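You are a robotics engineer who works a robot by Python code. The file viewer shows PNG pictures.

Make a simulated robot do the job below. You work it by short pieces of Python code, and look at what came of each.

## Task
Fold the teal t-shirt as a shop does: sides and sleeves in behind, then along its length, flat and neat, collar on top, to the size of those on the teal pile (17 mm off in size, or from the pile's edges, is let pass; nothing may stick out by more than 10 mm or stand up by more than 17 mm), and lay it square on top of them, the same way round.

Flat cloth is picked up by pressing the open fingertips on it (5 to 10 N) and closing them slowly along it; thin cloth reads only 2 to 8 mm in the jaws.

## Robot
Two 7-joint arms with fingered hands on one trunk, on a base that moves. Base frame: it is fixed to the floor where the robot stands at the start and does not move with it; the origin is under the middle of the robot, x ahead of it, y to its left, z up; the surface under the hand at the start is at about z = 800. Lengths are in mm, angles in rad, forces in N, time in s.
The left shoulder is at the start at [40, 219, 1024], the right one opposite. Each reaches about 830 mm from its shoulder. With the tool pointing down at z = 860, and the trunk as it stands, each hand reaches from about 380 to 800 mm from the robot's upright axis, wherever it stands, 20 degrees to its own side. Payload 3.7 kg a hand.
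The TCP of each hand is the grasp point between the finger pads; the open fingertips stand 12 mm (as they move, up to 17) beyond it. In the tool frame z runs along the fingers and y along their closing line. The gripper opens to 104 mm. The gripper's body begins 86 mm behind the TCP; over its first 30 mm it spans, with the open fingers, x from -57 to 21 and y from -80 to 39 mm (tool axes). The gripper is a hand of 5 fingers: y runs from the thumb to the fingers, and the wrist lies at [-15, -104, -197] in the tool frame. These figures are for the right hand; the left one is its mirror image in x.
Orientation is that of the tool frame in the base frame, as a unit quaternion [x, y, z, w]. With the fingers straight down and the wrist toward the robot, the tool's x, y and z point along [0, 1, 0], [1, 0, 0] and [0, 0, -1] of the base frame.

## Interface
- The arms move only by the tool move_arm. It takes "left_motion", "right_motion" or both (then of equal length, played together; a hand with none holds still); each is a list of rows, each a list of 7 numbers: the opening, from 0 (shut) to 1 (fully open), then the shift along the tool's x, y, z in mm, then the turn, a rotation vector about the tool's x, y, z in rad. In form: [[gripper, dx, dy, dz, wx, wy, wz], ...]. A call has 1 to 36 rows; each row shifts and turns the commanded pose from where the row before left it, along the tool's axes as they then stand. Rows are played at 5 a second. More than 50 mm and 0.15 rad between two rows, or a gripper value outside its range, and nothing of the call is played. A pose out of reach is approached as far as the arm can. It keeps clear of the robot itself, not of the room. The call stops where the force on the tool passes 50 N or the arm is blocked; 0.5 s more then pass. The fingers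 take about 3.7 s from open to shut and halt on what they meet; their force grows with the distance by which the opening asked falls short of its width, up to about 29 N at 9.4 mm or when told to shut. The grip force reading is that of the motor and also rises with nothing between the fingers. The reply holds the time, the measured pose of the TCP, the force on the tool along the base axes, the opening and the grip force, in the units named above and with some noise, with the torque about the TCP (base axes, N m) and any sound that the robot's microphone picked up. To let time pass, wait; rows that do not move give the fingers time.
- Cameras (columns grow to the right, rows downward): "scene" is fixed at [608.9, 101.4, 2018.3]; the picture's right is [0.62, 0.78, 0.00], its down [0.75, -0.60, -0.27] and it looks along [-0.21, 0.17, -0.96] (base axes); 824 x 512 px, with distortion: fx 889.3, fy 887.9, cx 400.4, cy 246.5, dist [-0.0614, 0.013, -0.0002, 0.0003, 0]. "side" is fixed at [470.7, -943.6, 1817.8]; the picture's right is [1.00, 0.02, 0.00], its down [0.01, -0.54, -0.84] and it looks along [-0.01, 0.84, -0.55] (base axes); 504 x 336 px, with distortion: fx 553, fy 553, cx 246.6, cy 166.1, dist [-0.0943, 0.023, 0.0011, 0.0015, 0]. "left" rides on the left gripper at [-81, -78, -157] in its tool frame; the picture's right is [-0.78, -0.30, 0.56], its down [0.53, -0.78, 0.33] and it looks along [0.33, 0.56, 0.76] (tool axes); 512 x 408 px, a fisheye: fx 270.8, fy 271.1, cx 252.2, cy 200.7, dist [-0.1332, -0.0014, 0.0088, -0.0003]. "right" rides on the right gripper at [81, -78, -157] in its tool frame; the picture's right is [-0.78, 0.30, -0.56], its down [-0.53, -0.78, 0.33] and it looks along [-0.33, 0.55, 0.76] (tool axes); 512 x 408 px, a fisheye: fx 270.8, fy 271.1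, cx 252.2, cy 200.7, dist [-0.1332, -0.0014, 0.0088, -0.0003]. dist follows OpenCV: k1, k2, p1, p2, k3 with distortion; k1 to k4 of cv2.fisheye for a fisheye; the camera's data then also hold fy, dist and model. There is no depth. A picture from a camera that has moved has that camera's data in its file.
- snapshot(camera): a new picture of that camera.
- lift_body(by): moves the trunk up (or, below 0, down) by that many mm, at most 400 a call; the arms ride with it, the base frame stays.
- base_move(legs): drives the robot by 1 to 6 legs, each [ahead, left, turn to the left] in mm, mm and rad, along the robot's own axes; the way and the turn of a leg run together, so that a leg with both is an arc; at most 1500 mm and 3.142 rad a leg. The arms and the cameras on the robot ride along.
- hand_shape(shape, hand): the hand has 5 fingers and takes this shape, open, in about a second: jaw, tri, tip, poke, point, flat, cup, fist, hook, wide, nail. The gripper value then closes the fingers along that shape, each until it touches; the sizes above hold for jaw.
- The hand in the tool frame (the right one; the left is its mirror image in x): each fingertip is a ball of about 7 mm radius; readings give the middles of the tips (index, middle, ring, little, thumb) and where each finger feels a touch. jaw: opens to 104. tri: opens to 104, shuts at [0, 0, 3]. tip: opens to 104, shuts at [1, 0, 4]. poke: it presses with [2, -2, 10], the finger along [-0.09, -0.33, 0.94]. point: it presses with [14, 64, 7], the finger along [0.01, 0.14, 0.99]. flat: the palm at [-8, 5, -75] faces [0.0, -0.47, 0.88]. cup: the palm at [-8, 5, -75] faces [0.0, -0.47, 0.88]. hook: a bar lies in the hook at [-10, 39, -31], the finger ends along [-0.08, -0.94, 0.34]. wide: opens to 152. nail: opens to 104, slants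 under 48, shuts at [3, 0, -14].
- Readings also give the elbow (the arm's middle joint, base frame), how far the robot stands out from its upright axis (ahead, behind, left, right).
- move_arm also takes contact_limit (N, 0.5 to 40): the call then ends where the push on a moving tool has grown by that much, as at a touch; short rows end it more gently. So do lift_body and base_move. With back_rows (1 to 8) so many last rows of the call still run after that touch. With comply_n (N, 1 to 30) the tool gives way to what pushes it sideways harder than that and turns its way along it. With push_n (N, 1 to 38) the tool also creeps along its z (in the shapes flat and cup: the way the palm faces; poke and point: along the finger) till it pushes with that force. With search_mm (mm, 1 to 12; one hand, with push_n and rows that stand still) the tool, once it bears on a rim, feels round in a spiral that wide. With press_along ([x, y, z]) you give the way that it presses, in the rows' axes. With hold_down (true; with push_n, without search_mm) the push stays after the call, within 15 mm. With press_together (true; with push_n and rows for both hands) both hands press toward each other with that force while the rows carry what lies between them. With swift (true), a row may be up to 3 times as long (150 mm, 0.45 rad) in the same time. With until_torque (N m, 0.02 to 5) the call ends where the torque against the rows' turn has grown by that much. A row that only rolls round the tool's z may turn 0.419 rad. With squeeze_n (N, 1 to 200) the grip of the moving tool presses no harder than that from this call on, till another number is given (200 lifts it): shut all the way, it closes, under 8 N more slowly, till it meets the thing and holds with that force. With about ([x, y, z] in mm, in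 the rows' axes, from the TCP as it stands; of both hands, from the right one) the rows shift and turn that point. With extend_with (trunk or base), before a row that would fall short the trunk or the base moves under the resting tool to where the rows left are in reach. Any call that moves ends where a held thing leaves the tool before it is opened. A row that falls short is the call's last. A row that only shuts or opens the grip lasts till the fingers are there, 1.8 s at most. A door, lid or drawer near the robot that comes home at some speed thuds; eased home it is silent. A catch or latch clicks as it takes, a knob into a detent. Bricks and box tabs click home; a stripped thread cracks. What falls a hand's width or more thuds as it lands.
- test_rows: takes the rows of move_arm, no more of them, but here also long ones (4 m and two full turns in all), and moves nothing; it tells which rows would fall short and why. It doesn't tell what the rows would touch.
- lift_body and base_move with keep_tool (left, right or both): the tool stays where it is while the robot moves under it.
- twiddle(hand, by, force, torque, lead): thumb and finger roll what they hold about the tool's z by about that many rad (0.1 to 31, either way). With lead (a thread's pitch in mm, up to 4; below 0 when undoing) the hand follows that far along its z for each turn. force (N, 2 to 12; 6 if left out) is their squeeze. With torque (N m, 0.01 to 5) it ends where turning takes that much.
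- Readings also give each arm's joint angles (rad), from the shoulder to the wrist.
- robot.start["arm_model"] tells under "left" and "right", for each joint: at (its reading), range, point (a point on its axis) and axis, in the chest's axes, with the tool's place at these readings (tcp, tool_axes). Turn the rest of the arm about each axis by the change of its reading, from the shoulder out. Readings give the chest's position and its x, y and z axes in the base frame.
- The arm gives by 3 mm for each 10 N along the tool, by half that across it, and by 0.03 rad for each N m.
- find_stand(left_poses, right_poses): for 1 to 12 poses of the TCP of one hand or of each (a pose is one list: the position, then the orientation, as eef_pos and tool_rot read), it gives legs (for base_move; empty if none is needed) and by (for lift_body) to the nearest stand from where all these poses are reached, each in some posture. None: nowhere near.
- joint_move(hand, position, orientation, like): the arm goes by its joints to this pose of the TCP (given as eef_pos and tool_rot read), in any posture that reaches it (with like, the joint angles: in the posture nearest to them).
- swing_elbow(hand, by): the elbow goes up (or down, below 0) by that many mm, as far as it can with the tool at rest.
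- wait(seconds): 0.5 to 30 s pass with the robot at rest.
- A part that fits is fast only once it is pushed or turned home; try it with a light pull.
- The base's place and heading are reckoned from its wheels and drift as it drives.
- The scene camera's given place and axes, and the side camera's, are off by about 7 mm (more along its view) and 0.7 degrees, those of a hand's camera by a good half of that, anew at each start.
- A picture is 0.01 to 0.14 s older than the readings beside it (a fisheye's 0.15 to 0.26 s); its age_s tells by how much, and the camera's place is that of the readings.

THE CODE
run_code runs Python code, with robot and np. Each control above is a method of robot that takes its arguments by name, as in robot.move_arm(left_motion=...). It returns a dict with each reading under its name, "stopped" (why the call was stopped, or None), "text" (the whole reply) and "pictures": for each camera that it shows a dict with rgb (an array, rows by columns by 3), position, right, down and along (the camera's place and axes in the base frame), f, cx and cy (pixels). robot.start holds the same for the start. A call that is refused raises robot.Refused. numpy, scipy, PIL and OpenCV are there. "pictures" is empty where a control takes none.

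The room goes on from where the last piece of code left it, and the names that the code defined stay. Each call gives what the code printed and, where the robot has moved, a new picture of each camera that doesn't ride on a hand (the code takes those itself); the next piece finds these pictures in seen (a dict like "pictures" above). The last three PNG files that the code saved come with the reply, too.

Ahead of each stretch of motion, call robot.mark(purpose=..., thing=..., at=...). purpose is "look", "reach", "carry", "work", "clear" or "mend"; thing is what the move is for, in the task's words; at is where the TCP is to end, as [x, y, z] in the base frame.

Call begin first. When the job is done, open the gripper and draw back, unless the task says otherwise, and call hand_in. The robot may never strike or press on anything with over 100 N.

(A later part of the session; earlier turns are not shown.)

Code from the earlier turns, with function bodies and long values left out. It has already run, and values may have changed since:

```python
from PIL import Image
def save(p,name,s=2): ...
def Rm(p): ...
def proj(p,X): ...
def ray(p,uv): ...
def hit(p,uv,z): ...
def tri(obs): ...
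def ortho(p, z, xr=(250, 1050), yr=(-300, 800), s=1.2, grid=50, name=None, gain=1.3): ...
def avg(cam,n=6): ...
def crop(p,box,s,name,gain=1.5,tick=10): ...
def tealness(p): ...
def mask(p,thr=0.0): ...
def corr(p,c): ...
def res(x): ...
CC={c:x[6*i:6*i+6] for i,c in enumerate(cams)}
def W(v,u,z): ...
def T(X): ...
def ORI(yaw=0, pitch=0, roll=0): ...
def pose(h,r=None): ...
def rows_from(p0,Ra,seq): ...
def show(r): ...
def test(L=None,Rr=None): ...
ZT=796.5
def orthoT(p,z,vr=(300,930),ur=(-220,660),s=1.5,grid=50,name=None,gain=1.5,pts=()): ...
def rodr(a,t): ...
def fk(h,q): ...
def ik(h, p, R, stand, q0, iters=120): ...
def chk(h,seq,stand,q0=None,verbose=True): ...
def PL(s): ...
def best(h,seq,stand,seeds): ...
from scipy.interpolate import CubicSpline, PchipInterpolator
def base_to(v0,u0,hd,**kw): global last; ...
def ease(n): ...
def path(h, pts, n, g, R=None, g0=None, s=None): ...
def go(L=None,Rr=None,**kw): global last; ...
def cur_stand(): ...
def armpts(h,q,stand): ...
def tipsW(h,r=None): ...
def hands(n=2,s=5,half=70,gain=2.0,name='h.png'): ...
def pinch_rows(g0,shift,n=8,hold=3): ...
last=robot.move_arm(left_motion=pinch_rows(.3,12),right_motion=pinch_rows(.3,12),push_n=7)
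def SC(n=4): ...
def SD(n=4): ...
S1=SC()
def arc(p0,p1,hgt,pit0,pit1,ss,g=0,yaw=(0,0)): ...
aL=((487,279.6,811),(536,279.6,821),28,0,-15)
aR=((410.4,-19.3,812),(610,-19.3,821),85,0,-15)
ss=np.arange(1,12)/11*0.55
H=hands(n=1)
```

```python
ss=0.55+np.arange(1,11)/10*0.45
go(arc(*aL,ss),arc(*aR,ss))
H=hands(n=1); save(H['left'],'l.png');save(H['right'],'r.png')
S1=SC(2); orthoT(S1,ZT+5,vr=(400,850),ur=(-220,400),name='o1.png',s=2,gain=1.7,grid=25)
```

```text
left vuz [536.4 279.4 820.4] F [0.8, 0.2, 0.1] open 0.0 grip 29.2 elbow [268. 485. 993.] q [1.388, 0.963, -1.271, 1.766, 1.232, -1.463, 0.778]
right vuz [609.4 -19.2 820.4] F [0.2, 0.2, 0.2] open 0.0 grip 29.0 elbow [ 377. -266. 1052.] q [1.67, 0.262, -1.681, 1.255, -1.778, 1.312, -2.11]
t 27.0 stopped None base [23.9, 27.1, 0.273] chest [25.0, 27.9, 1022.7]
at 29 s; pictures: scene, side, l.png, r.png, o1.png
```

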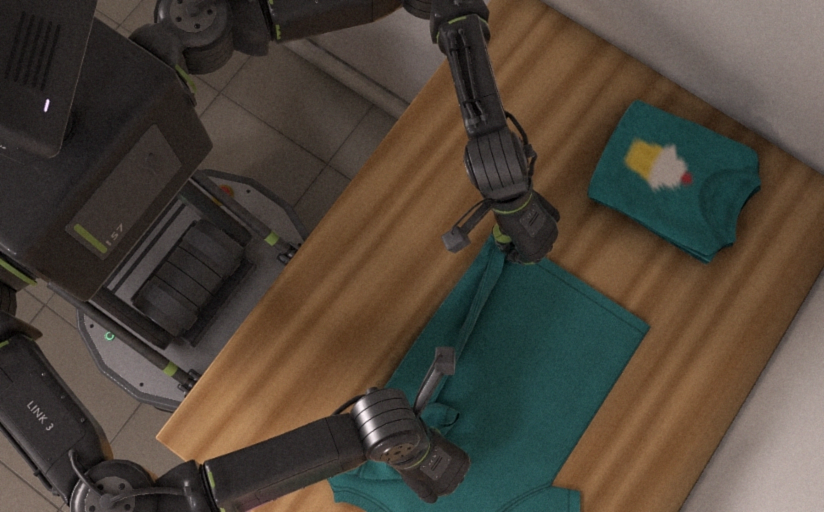

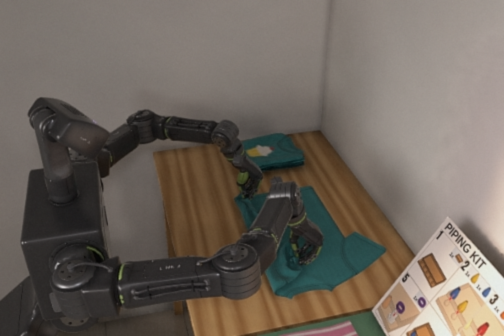

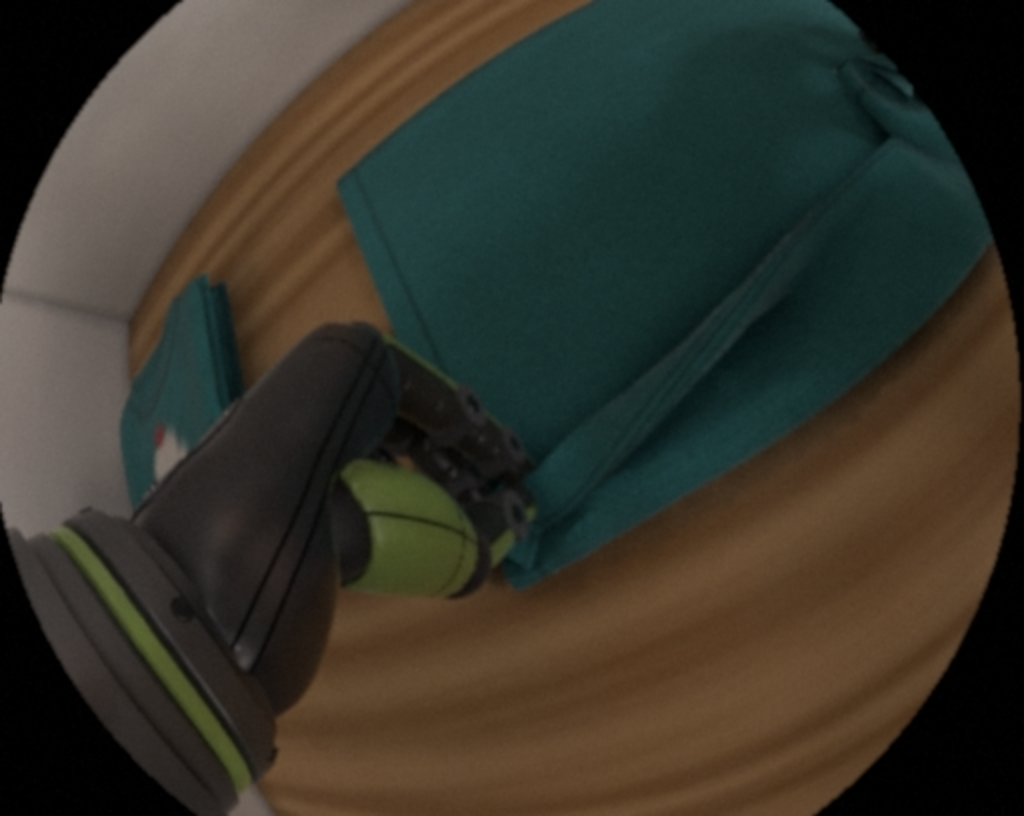

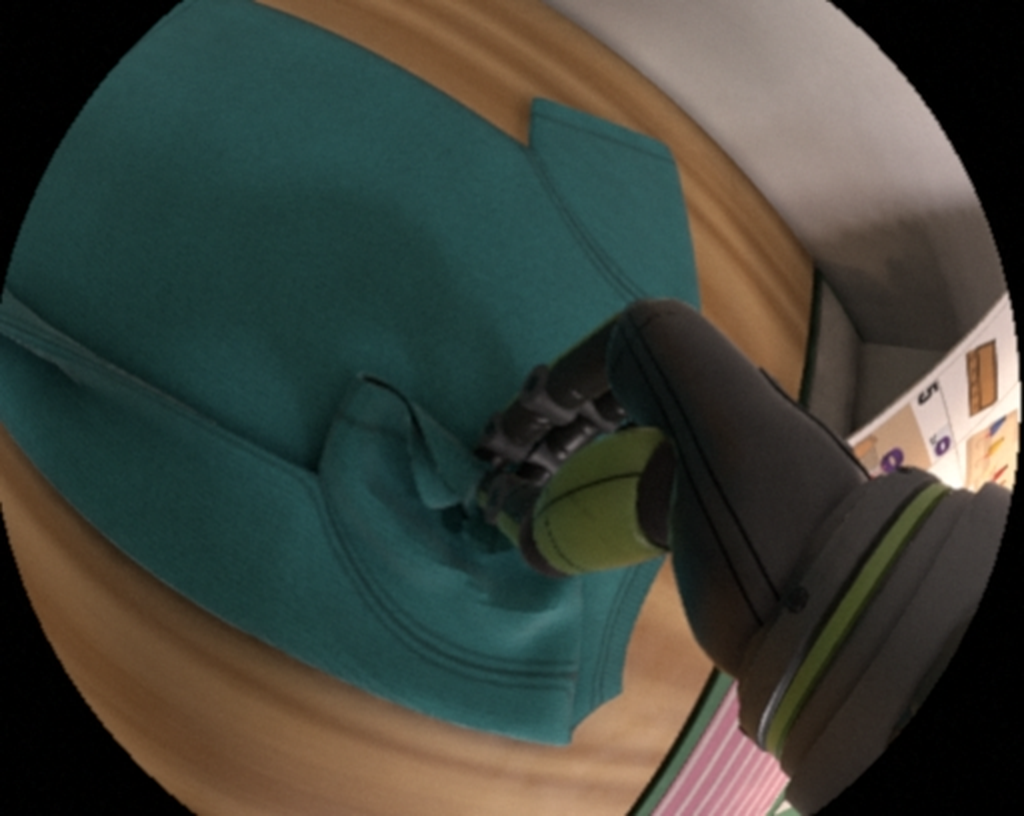

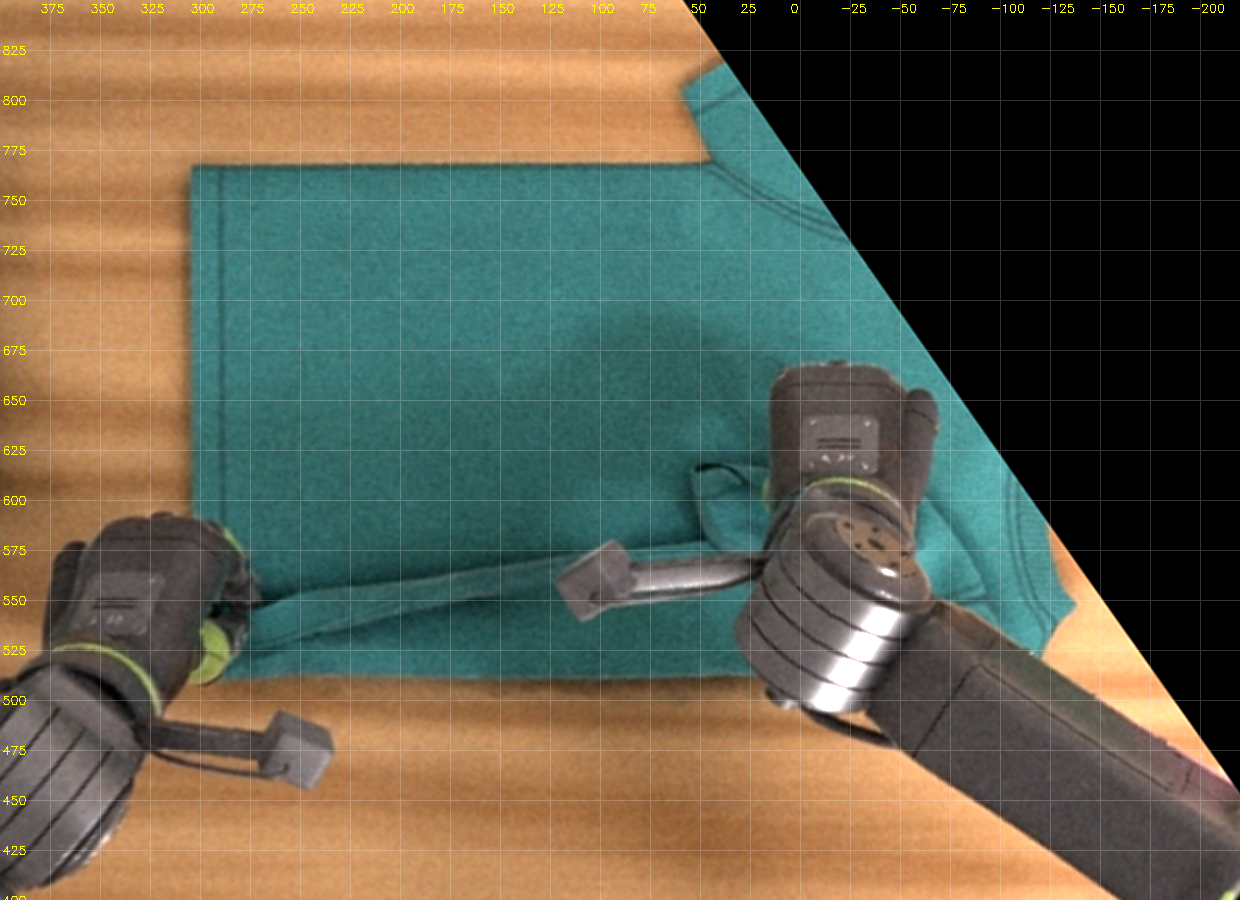

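```python
def lin(a,b,n,oa,ob,ga,gb):
    a=np.array(a,float);b=np.array(b,float);oa=np.array(oa,float);ob=np.array(ob,float)
    return [(W(*(a+(b-a)*s)),ORI(*(oa+(ob-oa)*s)),ga+(gb-ga)*s) for s in np.arange(1,n+1)/n]
L=lin((536,279.6,821),(544,279.6,821),2,(0,-15),(0,-15),0,0)+lin((544,279.6,821),(566,279.6,821),8,(0,-15),(0,0),0,.36)
Rr=lin((610,-19.3,821),(618,-19.3,821),2,(0,-15),(0,-15),0,0)+lin((618,-19.3,821),(640,-19.3,821),8,(0,-15),(0,0),0,.36)
go(L,Rr)
H=hands(n=1); save(H['left'],'l.png');save(H['right'],'r.png')
S1=SC(2); orthoT(S1,ZT+5,vr=(400,850),ur=(-220,400),name='o1.png',s=2,gain=1.7,grid=25)
```

```text
left vuz [566.  279.5 821. ] F [-0.2, -0.2, 0.2] open 35.9 grip 0.2 elbow [251. 496. 988.] q [1.339, 1.025, -1.288, 1.881, 0.986, -1.262, 0.888]
right vuz [639.6 -19.7 820.9] F [0.3, -0.1, -0.2] open 36.7 grip 0.0 elbow [ 374. -280. 1053.] q [1.676, 0.304, -1.745, 1.388, -2.047, 1.173, -1.922]
t 33.9 stopped None base [23.9, 27.1, 0.273] chest [24.8, 27.9, 1023.9]
at 34 s; pictures: scene, side, l.png, r.png, o1.png
```

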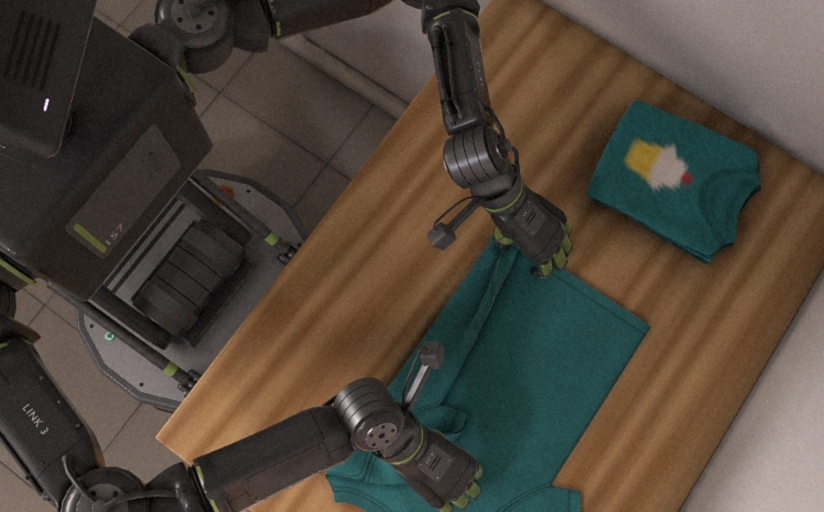

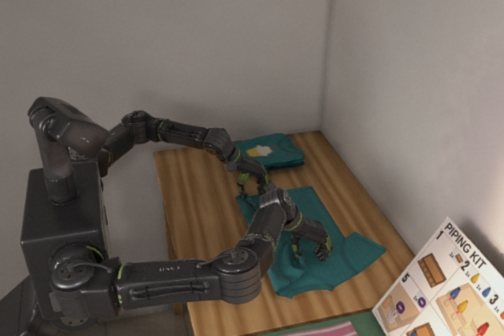

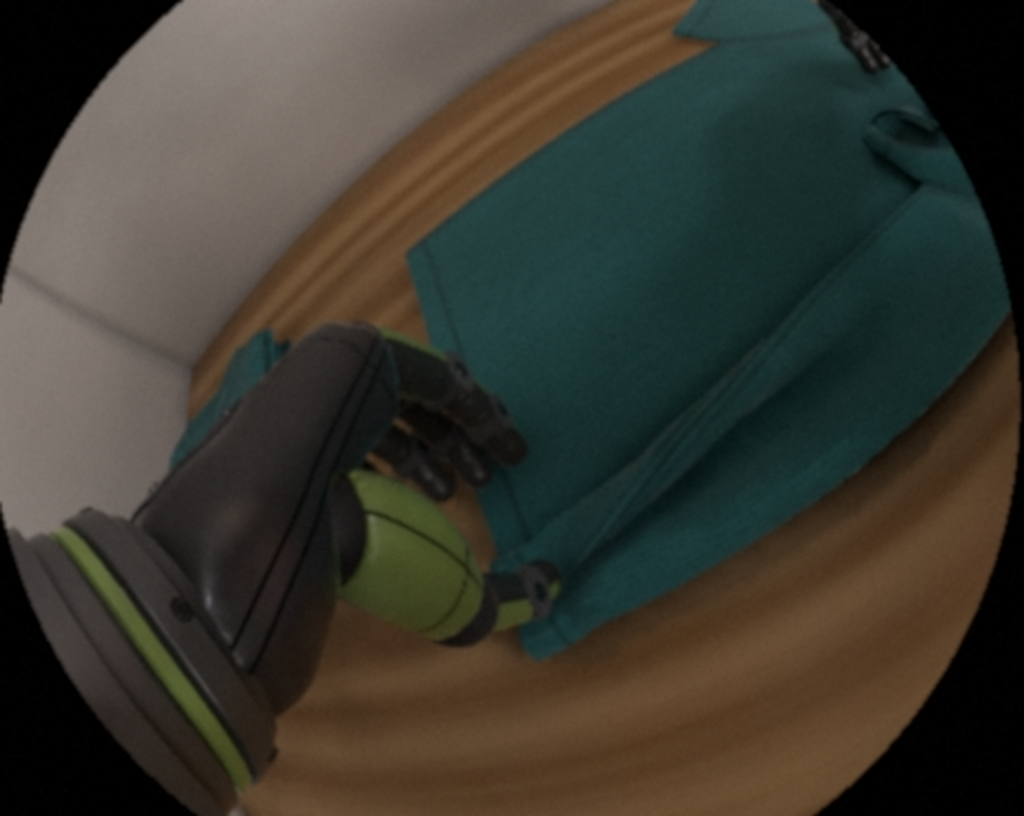

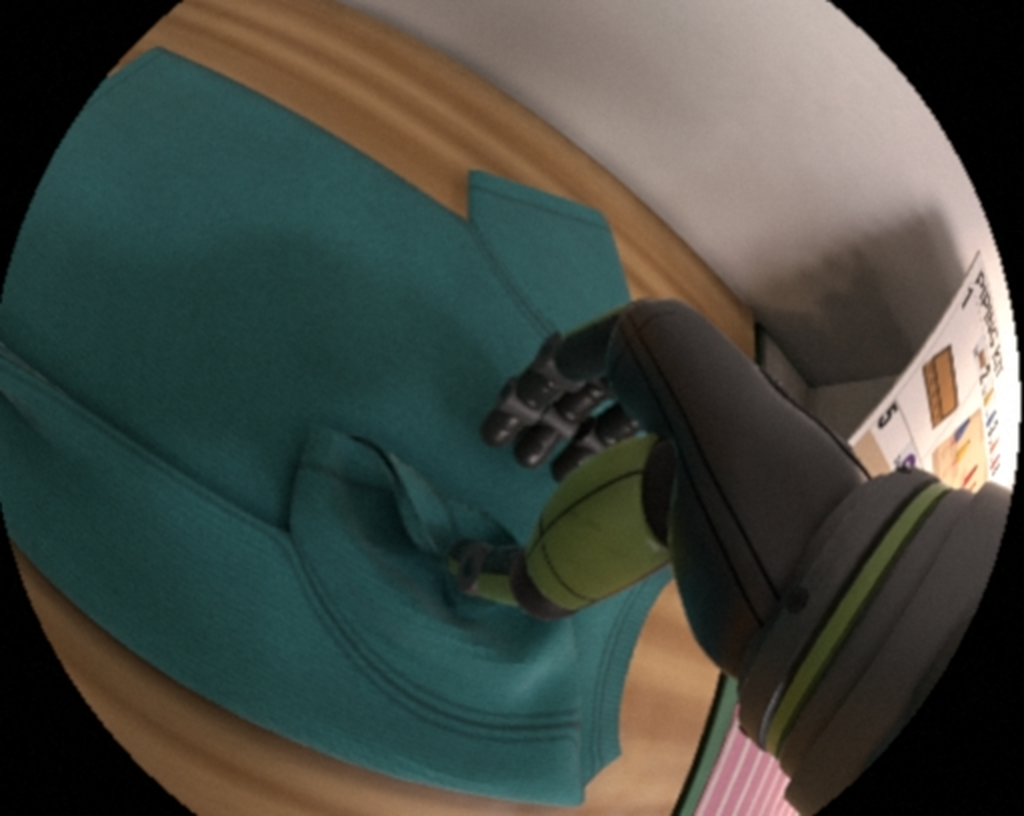

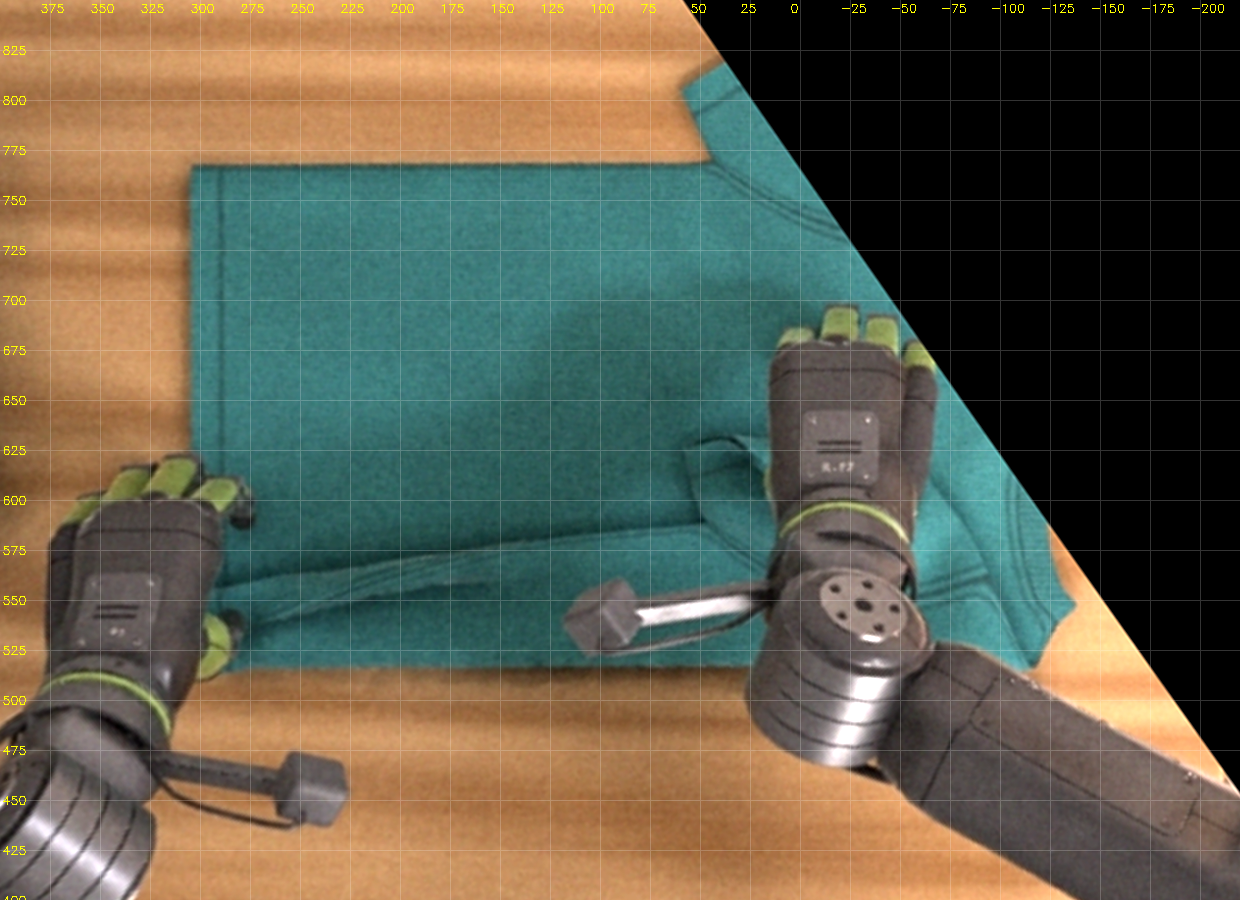

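```python
robot.mark(purpose='work',thing='smooth out the folded-in edge and sleeve',at=list(map(float,W(705,-19,821))))
L=lin((566,279.6,821),(620,279.6,820),9,(0,0),(0,0),.36,.36)
Rr=lin((640,-19.3,821),(705,-19.3,820),9,(0,0),(0,0),.36,.36)
go(L,Rr)
H=hands(n=1); save(H['left'],'l.png');save(H['right'],'r.png')
S1=SC(2); orthoT(S1,ZT+5,vr=(400,850),ur=(-220,400),name='o1.png',s=2,gain=1.7,grid=25)
```

```text
left vuz [619.9 279.3 820.1] F [-0.1, -0.2, 0.2] open 36.1 grip 0.0 elbow [282. 472. 984.] q [1.353, 0.897, -1.278, 1.644, 1.0, -1.22, 0.78]
right vuz [705.5 -19.4 820.2] F [0.3, -0.1, -0.4] open 37.0 grip 0.0 elbow [ 383. -235. 1041.] q [1.632, 0.161, -1.716, 0.99, -1.967, 1.072, -2.171]
t 36.1 stopped None base [23.9, 27.1, 0.273] chest [25.2, 28.1, 1023.9]
at 36 s; pictures: scene, side, l.png, r.png, o1.png
```

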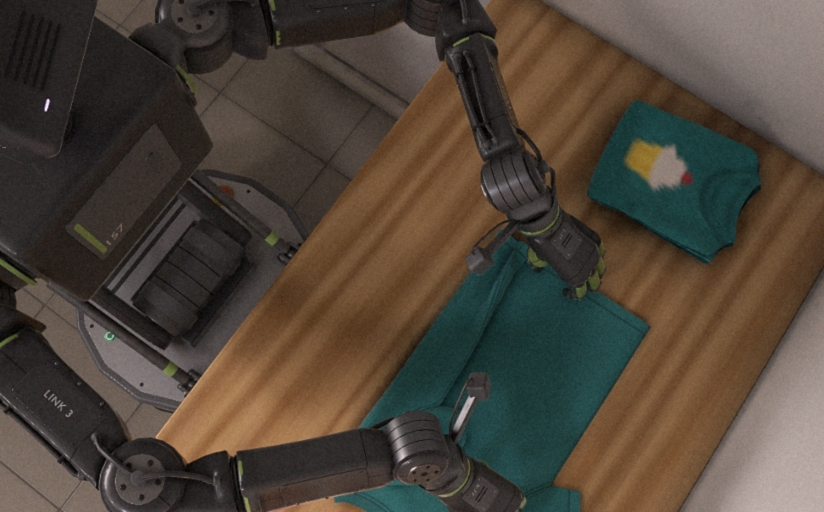

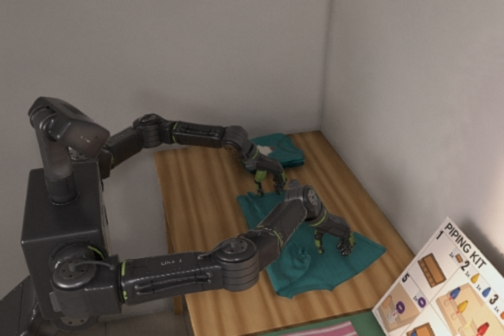

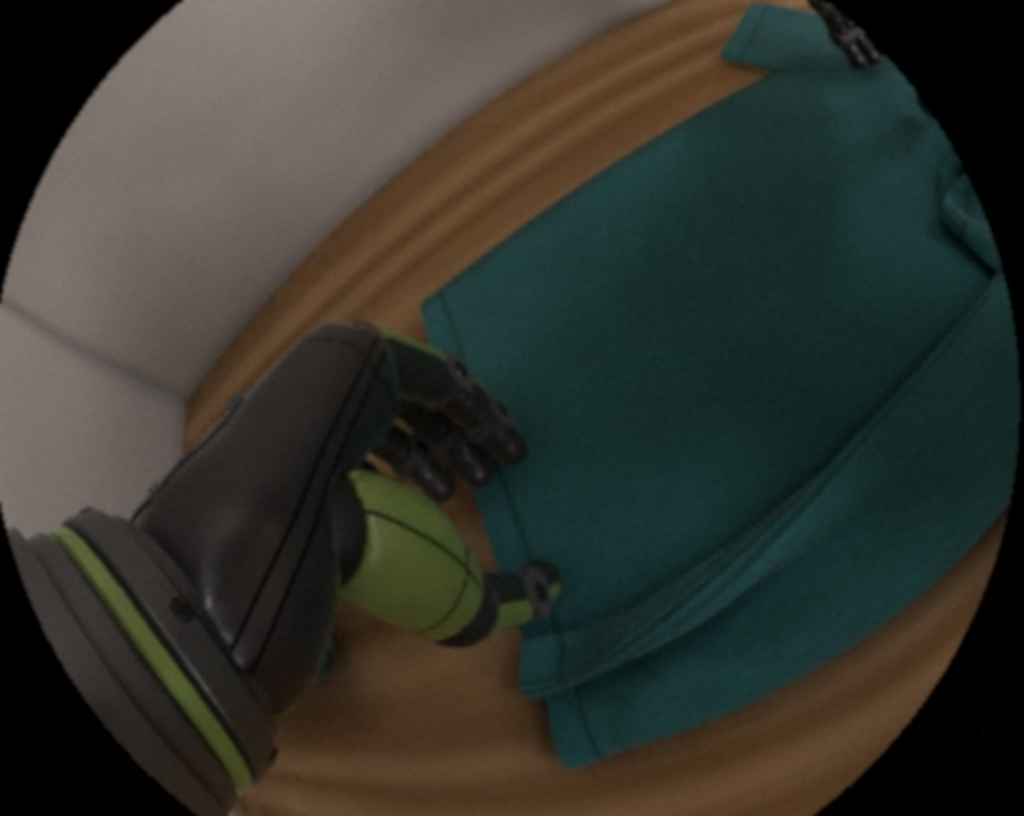

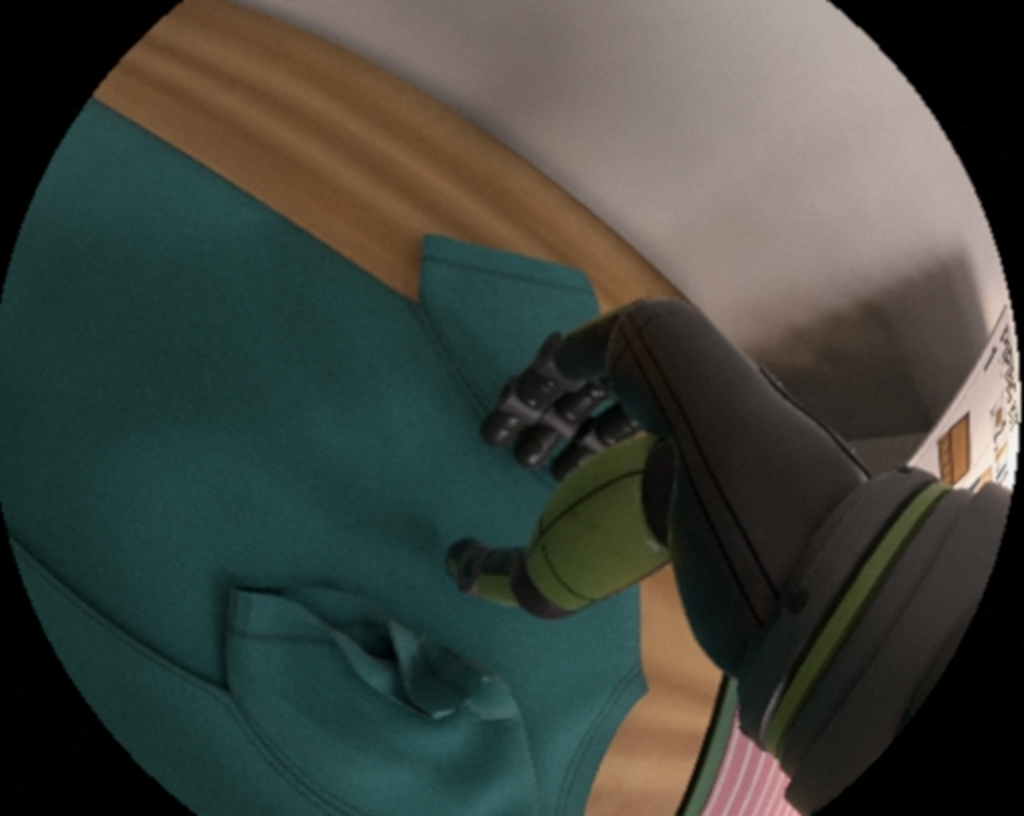

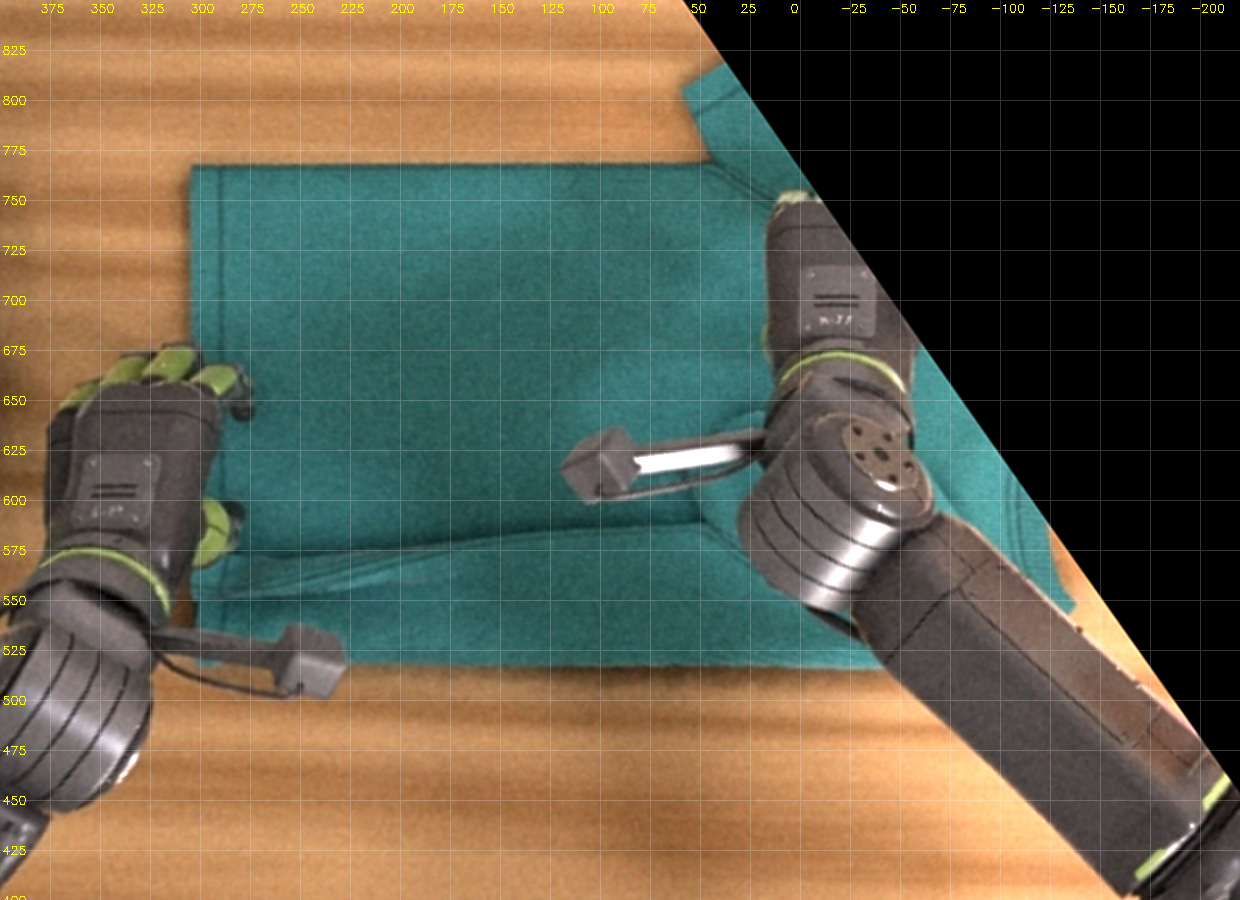

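```python
H={h:avg(h,5) for h in('left','right')}
crop(H['left'],(230,230,450,408),5,'l.png',2.4); crop(H['right'],(90,250,330,408),5,'r.png',2.2)
D1=SD(6); crop(D1,(225,180,400,305),6,'s.png',2.0)
```

```text
at 36 s; pictures: l.png, r.png, s.png
```

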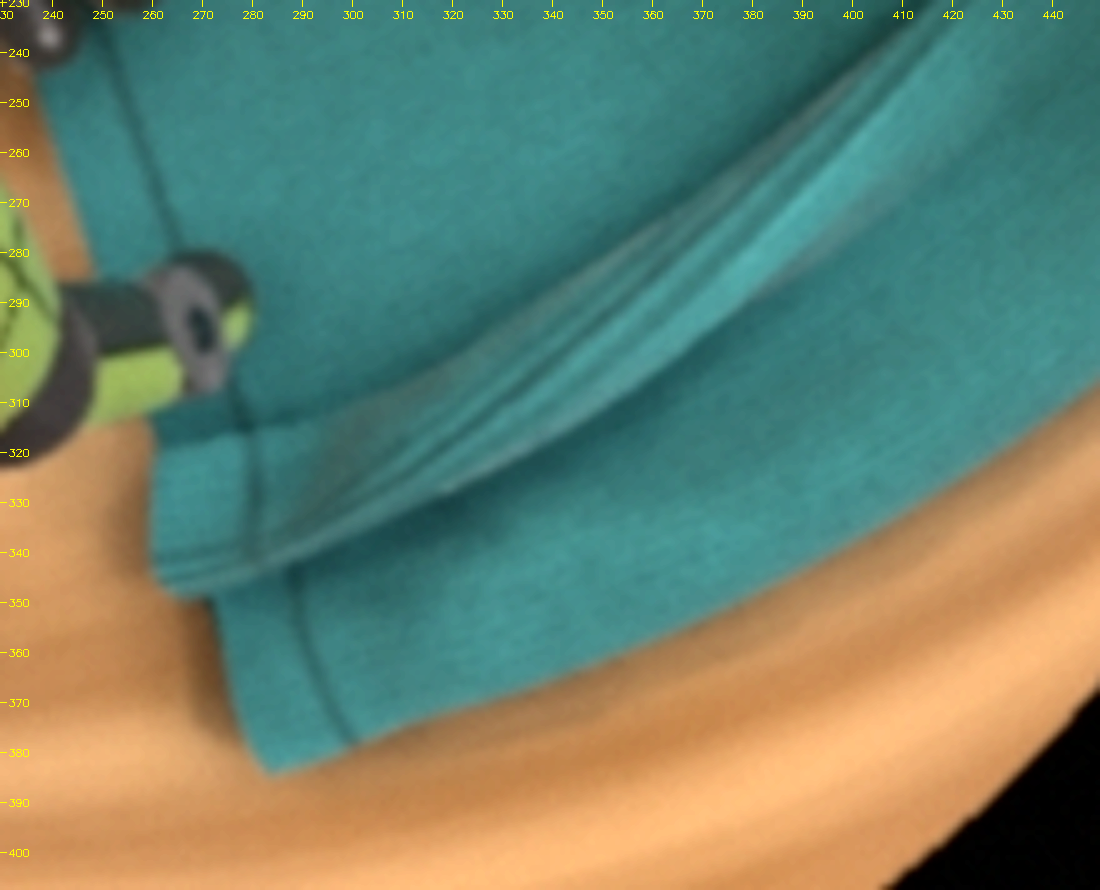

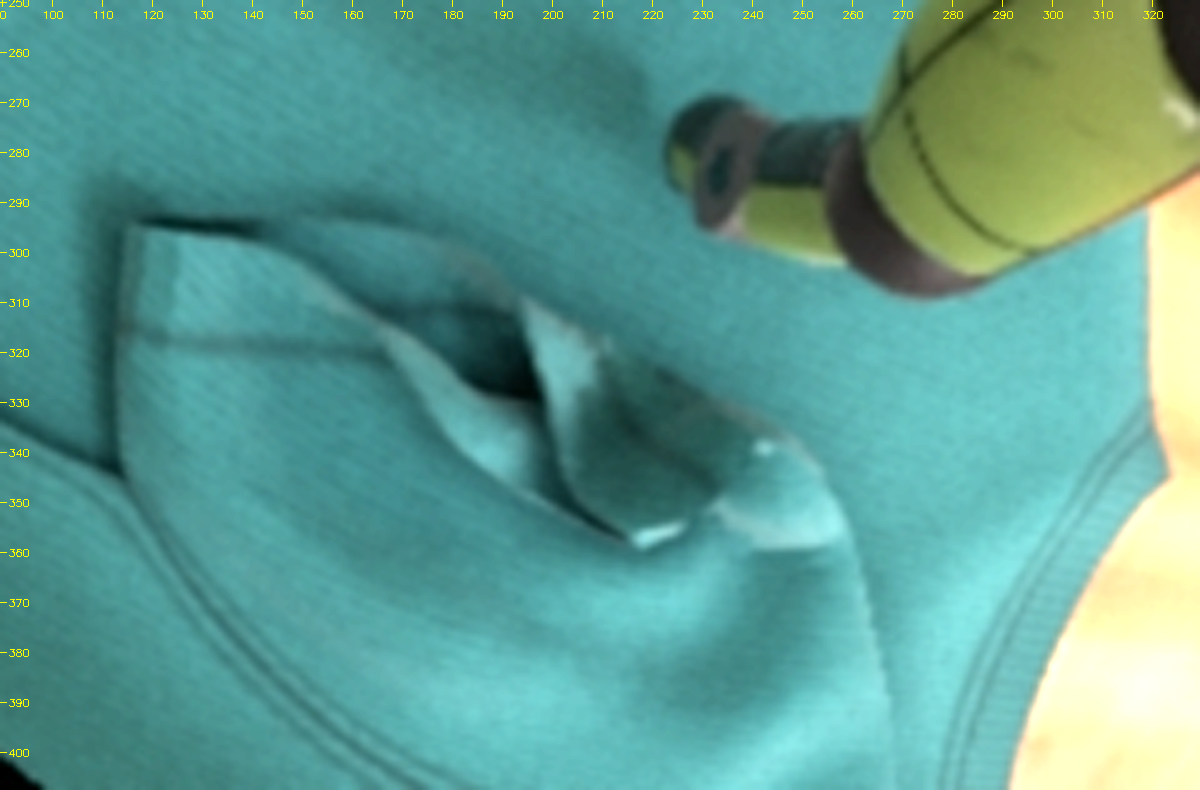

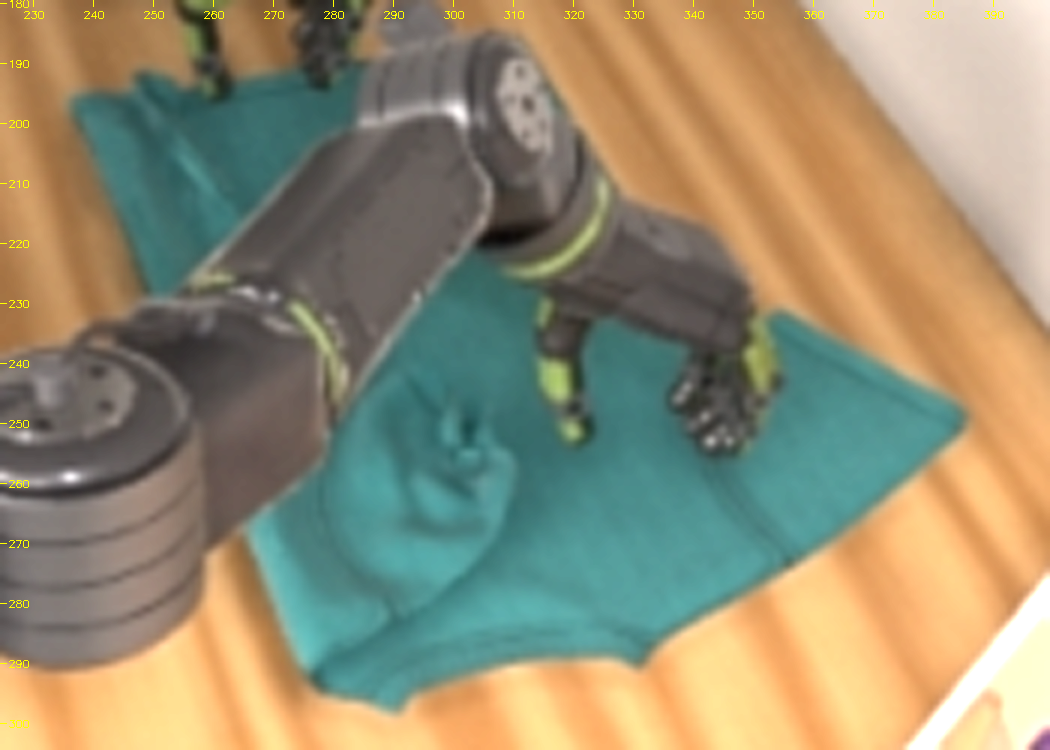

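```python
def HC(h,p):
    q=dict(p)
    if h=='left': q['cx']=p['cx']+2.5; q['cy']=p['cy']+6.5
    else: q['cx']=p['cx']-4; q['cy']=p['cy']-3.5
    return q
Lc=HC('left',H['left']);Rc=HC('right',H['right'])
a=orthoT(Lc,ZT+8,vr=(490,670),ur=(150,330),s=4,grid=20,gain=2.4)
b=orthoT(Rc,ZT+12,vr=(530,710),ur=(-100,80),s=4,grid=20,gain=2.0)
Image.fromarray(np.hstack([a,b])).save('o1.png')
X,e=tri([(Lc,(261,347)),(D1,(247,191.5))]); print(np.round(T(X),1),e)
X,e=tri([(Lc,(283,384)),(D1,(236,195.5))]); print(np.round(T(X),1),e)
X,e=tri([(Rc,(217,358)),(D1,(294,258))]); print(np.round(T(X),1),e)
X,e=tri([(Rc,(322,345)),(D1,(330.5,290.3))]); print(np.round(T(X),1),e)
for z in (8,14,20): print(z,np.round(T(hit(Rc,[(217,358),(240,358),(257,357),(194,309),(115,294),(180,338)],ZT+z))).tolist())
```

```text
[555.1 303.3 815.3] [array([-0.1,  1. ]), array([0.2, 0. ])]
[519.8 302.4 806.8] [array([-0.5,  1. ]), array([0.3, 0.1])]
[607.1 -24.1 817.9] [array([-10.5,  12. ]), array([ 4.7, -0.3])]
[ 652.6 -143.8  803.7] [array([-1.4,  2.1]), array([ 1. , -0.3])]
8 [[618.0, -36.0, 804.0], [624.0, -55.0, 804.0], [628.0, -70.0, 804.0], [649.0, -6.0, 804.0], [631.0, 48.0, 804.0], [624.0, -4.0, 804.0]]
14 [[619.0, -33.0, 810.0], [624.0, -51.0, 810.0], [628.0, -65.0, 810.0], [648.0, -3.0, 810.0], [631.0, 49.0, 810.0], [624.0, -2.0, 810.0]]
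20 [[619.0, -29.0, 816.0], [624.0, -47.0, 816.0], [628.0, -61.0, 816.0], [647.0, -1.0, 816.0], [631.0, 49.0, 816.0], [624.0, 1.0, 816.0]]
at 36 s; pictures: o1.png
```

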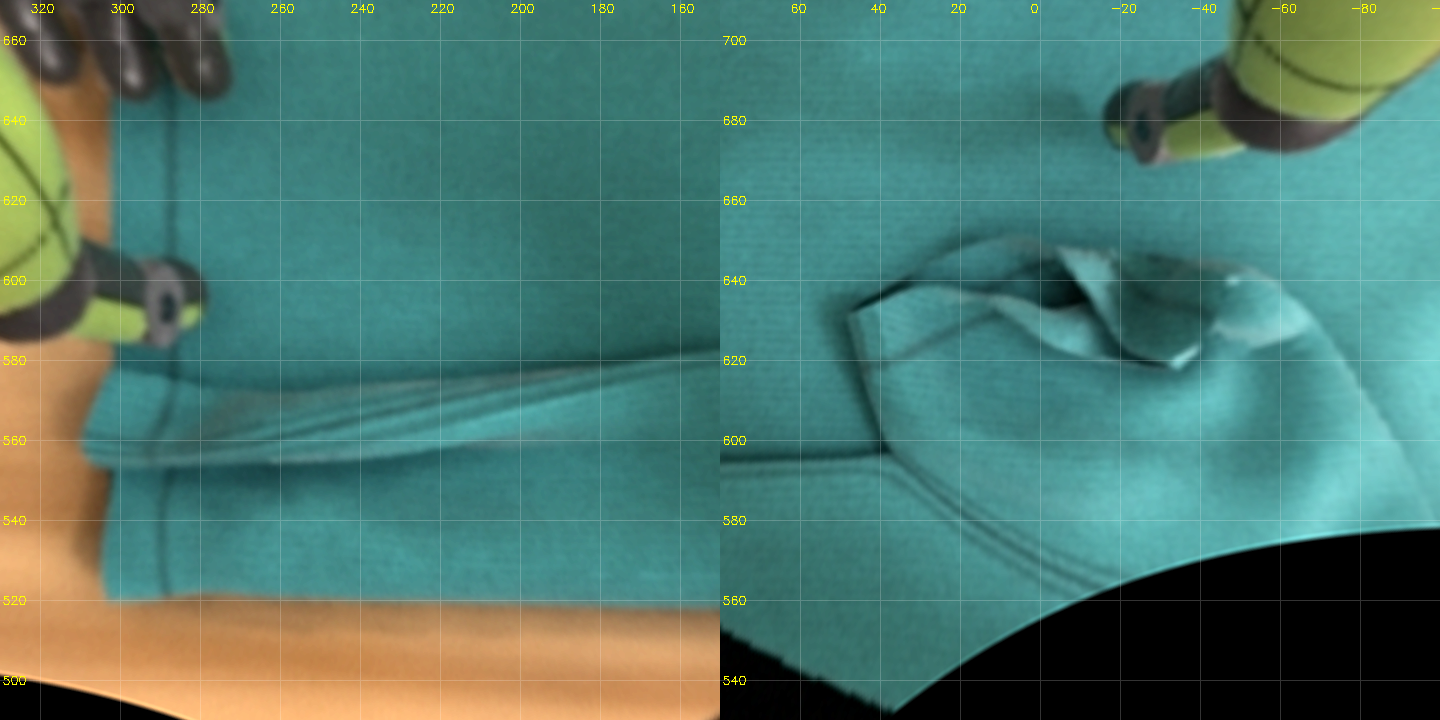

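```python
def tip_path(h,k,pts,oris,n,g,off=None):
    # path of fingertip k (told centre) through table-frame pts; oris = (yaw,pitch) at each point
    off=np.array(last[h+'_fingertips'][k]) if off is None else np.array(off)
    p0=T(tipsW(h)[k]) if k is not None else None
    P=np.array([p0]+list(pts),float); O=np.array(oris,float)
    d=np.r_[0,np.cumsum(np.linalg.norm(np.diff(P,axis=0),axis=1))]; d/=d[-1]
    f=PchipInterpolator(d,P); fo=PchipInterpolator(d,O); out=[]
    for s in np.arange(1,n+1)/n:
        R=ORI(*fo(s)); out.append((W(*f(s))-R.apply(off),R,g))
    return out
robot.mark(purpose='mend',thing='turned-back hem edge and sleeve tip',at=list(map(float,W(712,-32,822))))
L=tip_path('left',4,[(585,278,834),(545,276,836),(534,275,822),(539,275,811)],[(0,0),(0,3),(0,10),(0,12),(0,12)],9,.36)
Rr=tip_path('right',4,[(660,-22,836),(610,-29,838),(596,-31,824),(601,-31,813.5)],[(0,0),(0,3),(0,10),(0,12),(0,12)],9,.36)
def tip_lin(h,k,a,b,n,o,g):
    off=np.array(last[h+'_fingertips'][k]); R=ORI(*o); a=np.array(a,float); b=np.array(b,float)
    return [(W(*(a+(b-a)*s))-R.apply(off),R,g) for s in np.arange(1,n+1)/n]
L+=tip_lin('left',4,(539,275,811),(598,275,810),11,(0,12),.36)
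Rr+=tip_lin('right',4,(601,-31,813.5),(682,-31,812.5),11,(0,12),.36)
go(L,Rr)
H=hands(n=2); save(H['left'],'l.png');save(H['right'],'r.png')
S1=SC(2); orthoT(S1,ZT+5,vr=(400,850),ur=(-220,400),name='o1.png',s=2,gain=1.7,grid=25)
```

```text
left vuz [624.6 275.7 818.6] F [0.1, 0.0, 0.3] open 37.2 grip 0.1 elbow [263. 486. 973.] q [1.281, 0.965, -1.286, 1.792, 0.756, -1.086, 0.951]
right vuz [707.7 -30.3 821.3] F [0.2, 0.1, -0.4] open 37.0 grip 0.1 elbow [ 378. -268. 1044.] q [1.651, 0.267, -1.81, 1.246, -2.257, 0.99, -1.862]
t 40.6 stopped None base [23.9, 27.1, 0.273] chest [25.2, 27.7, 1022.8]
at 41 s; pictures: scene, side, l.png, r.png, o1.png
```

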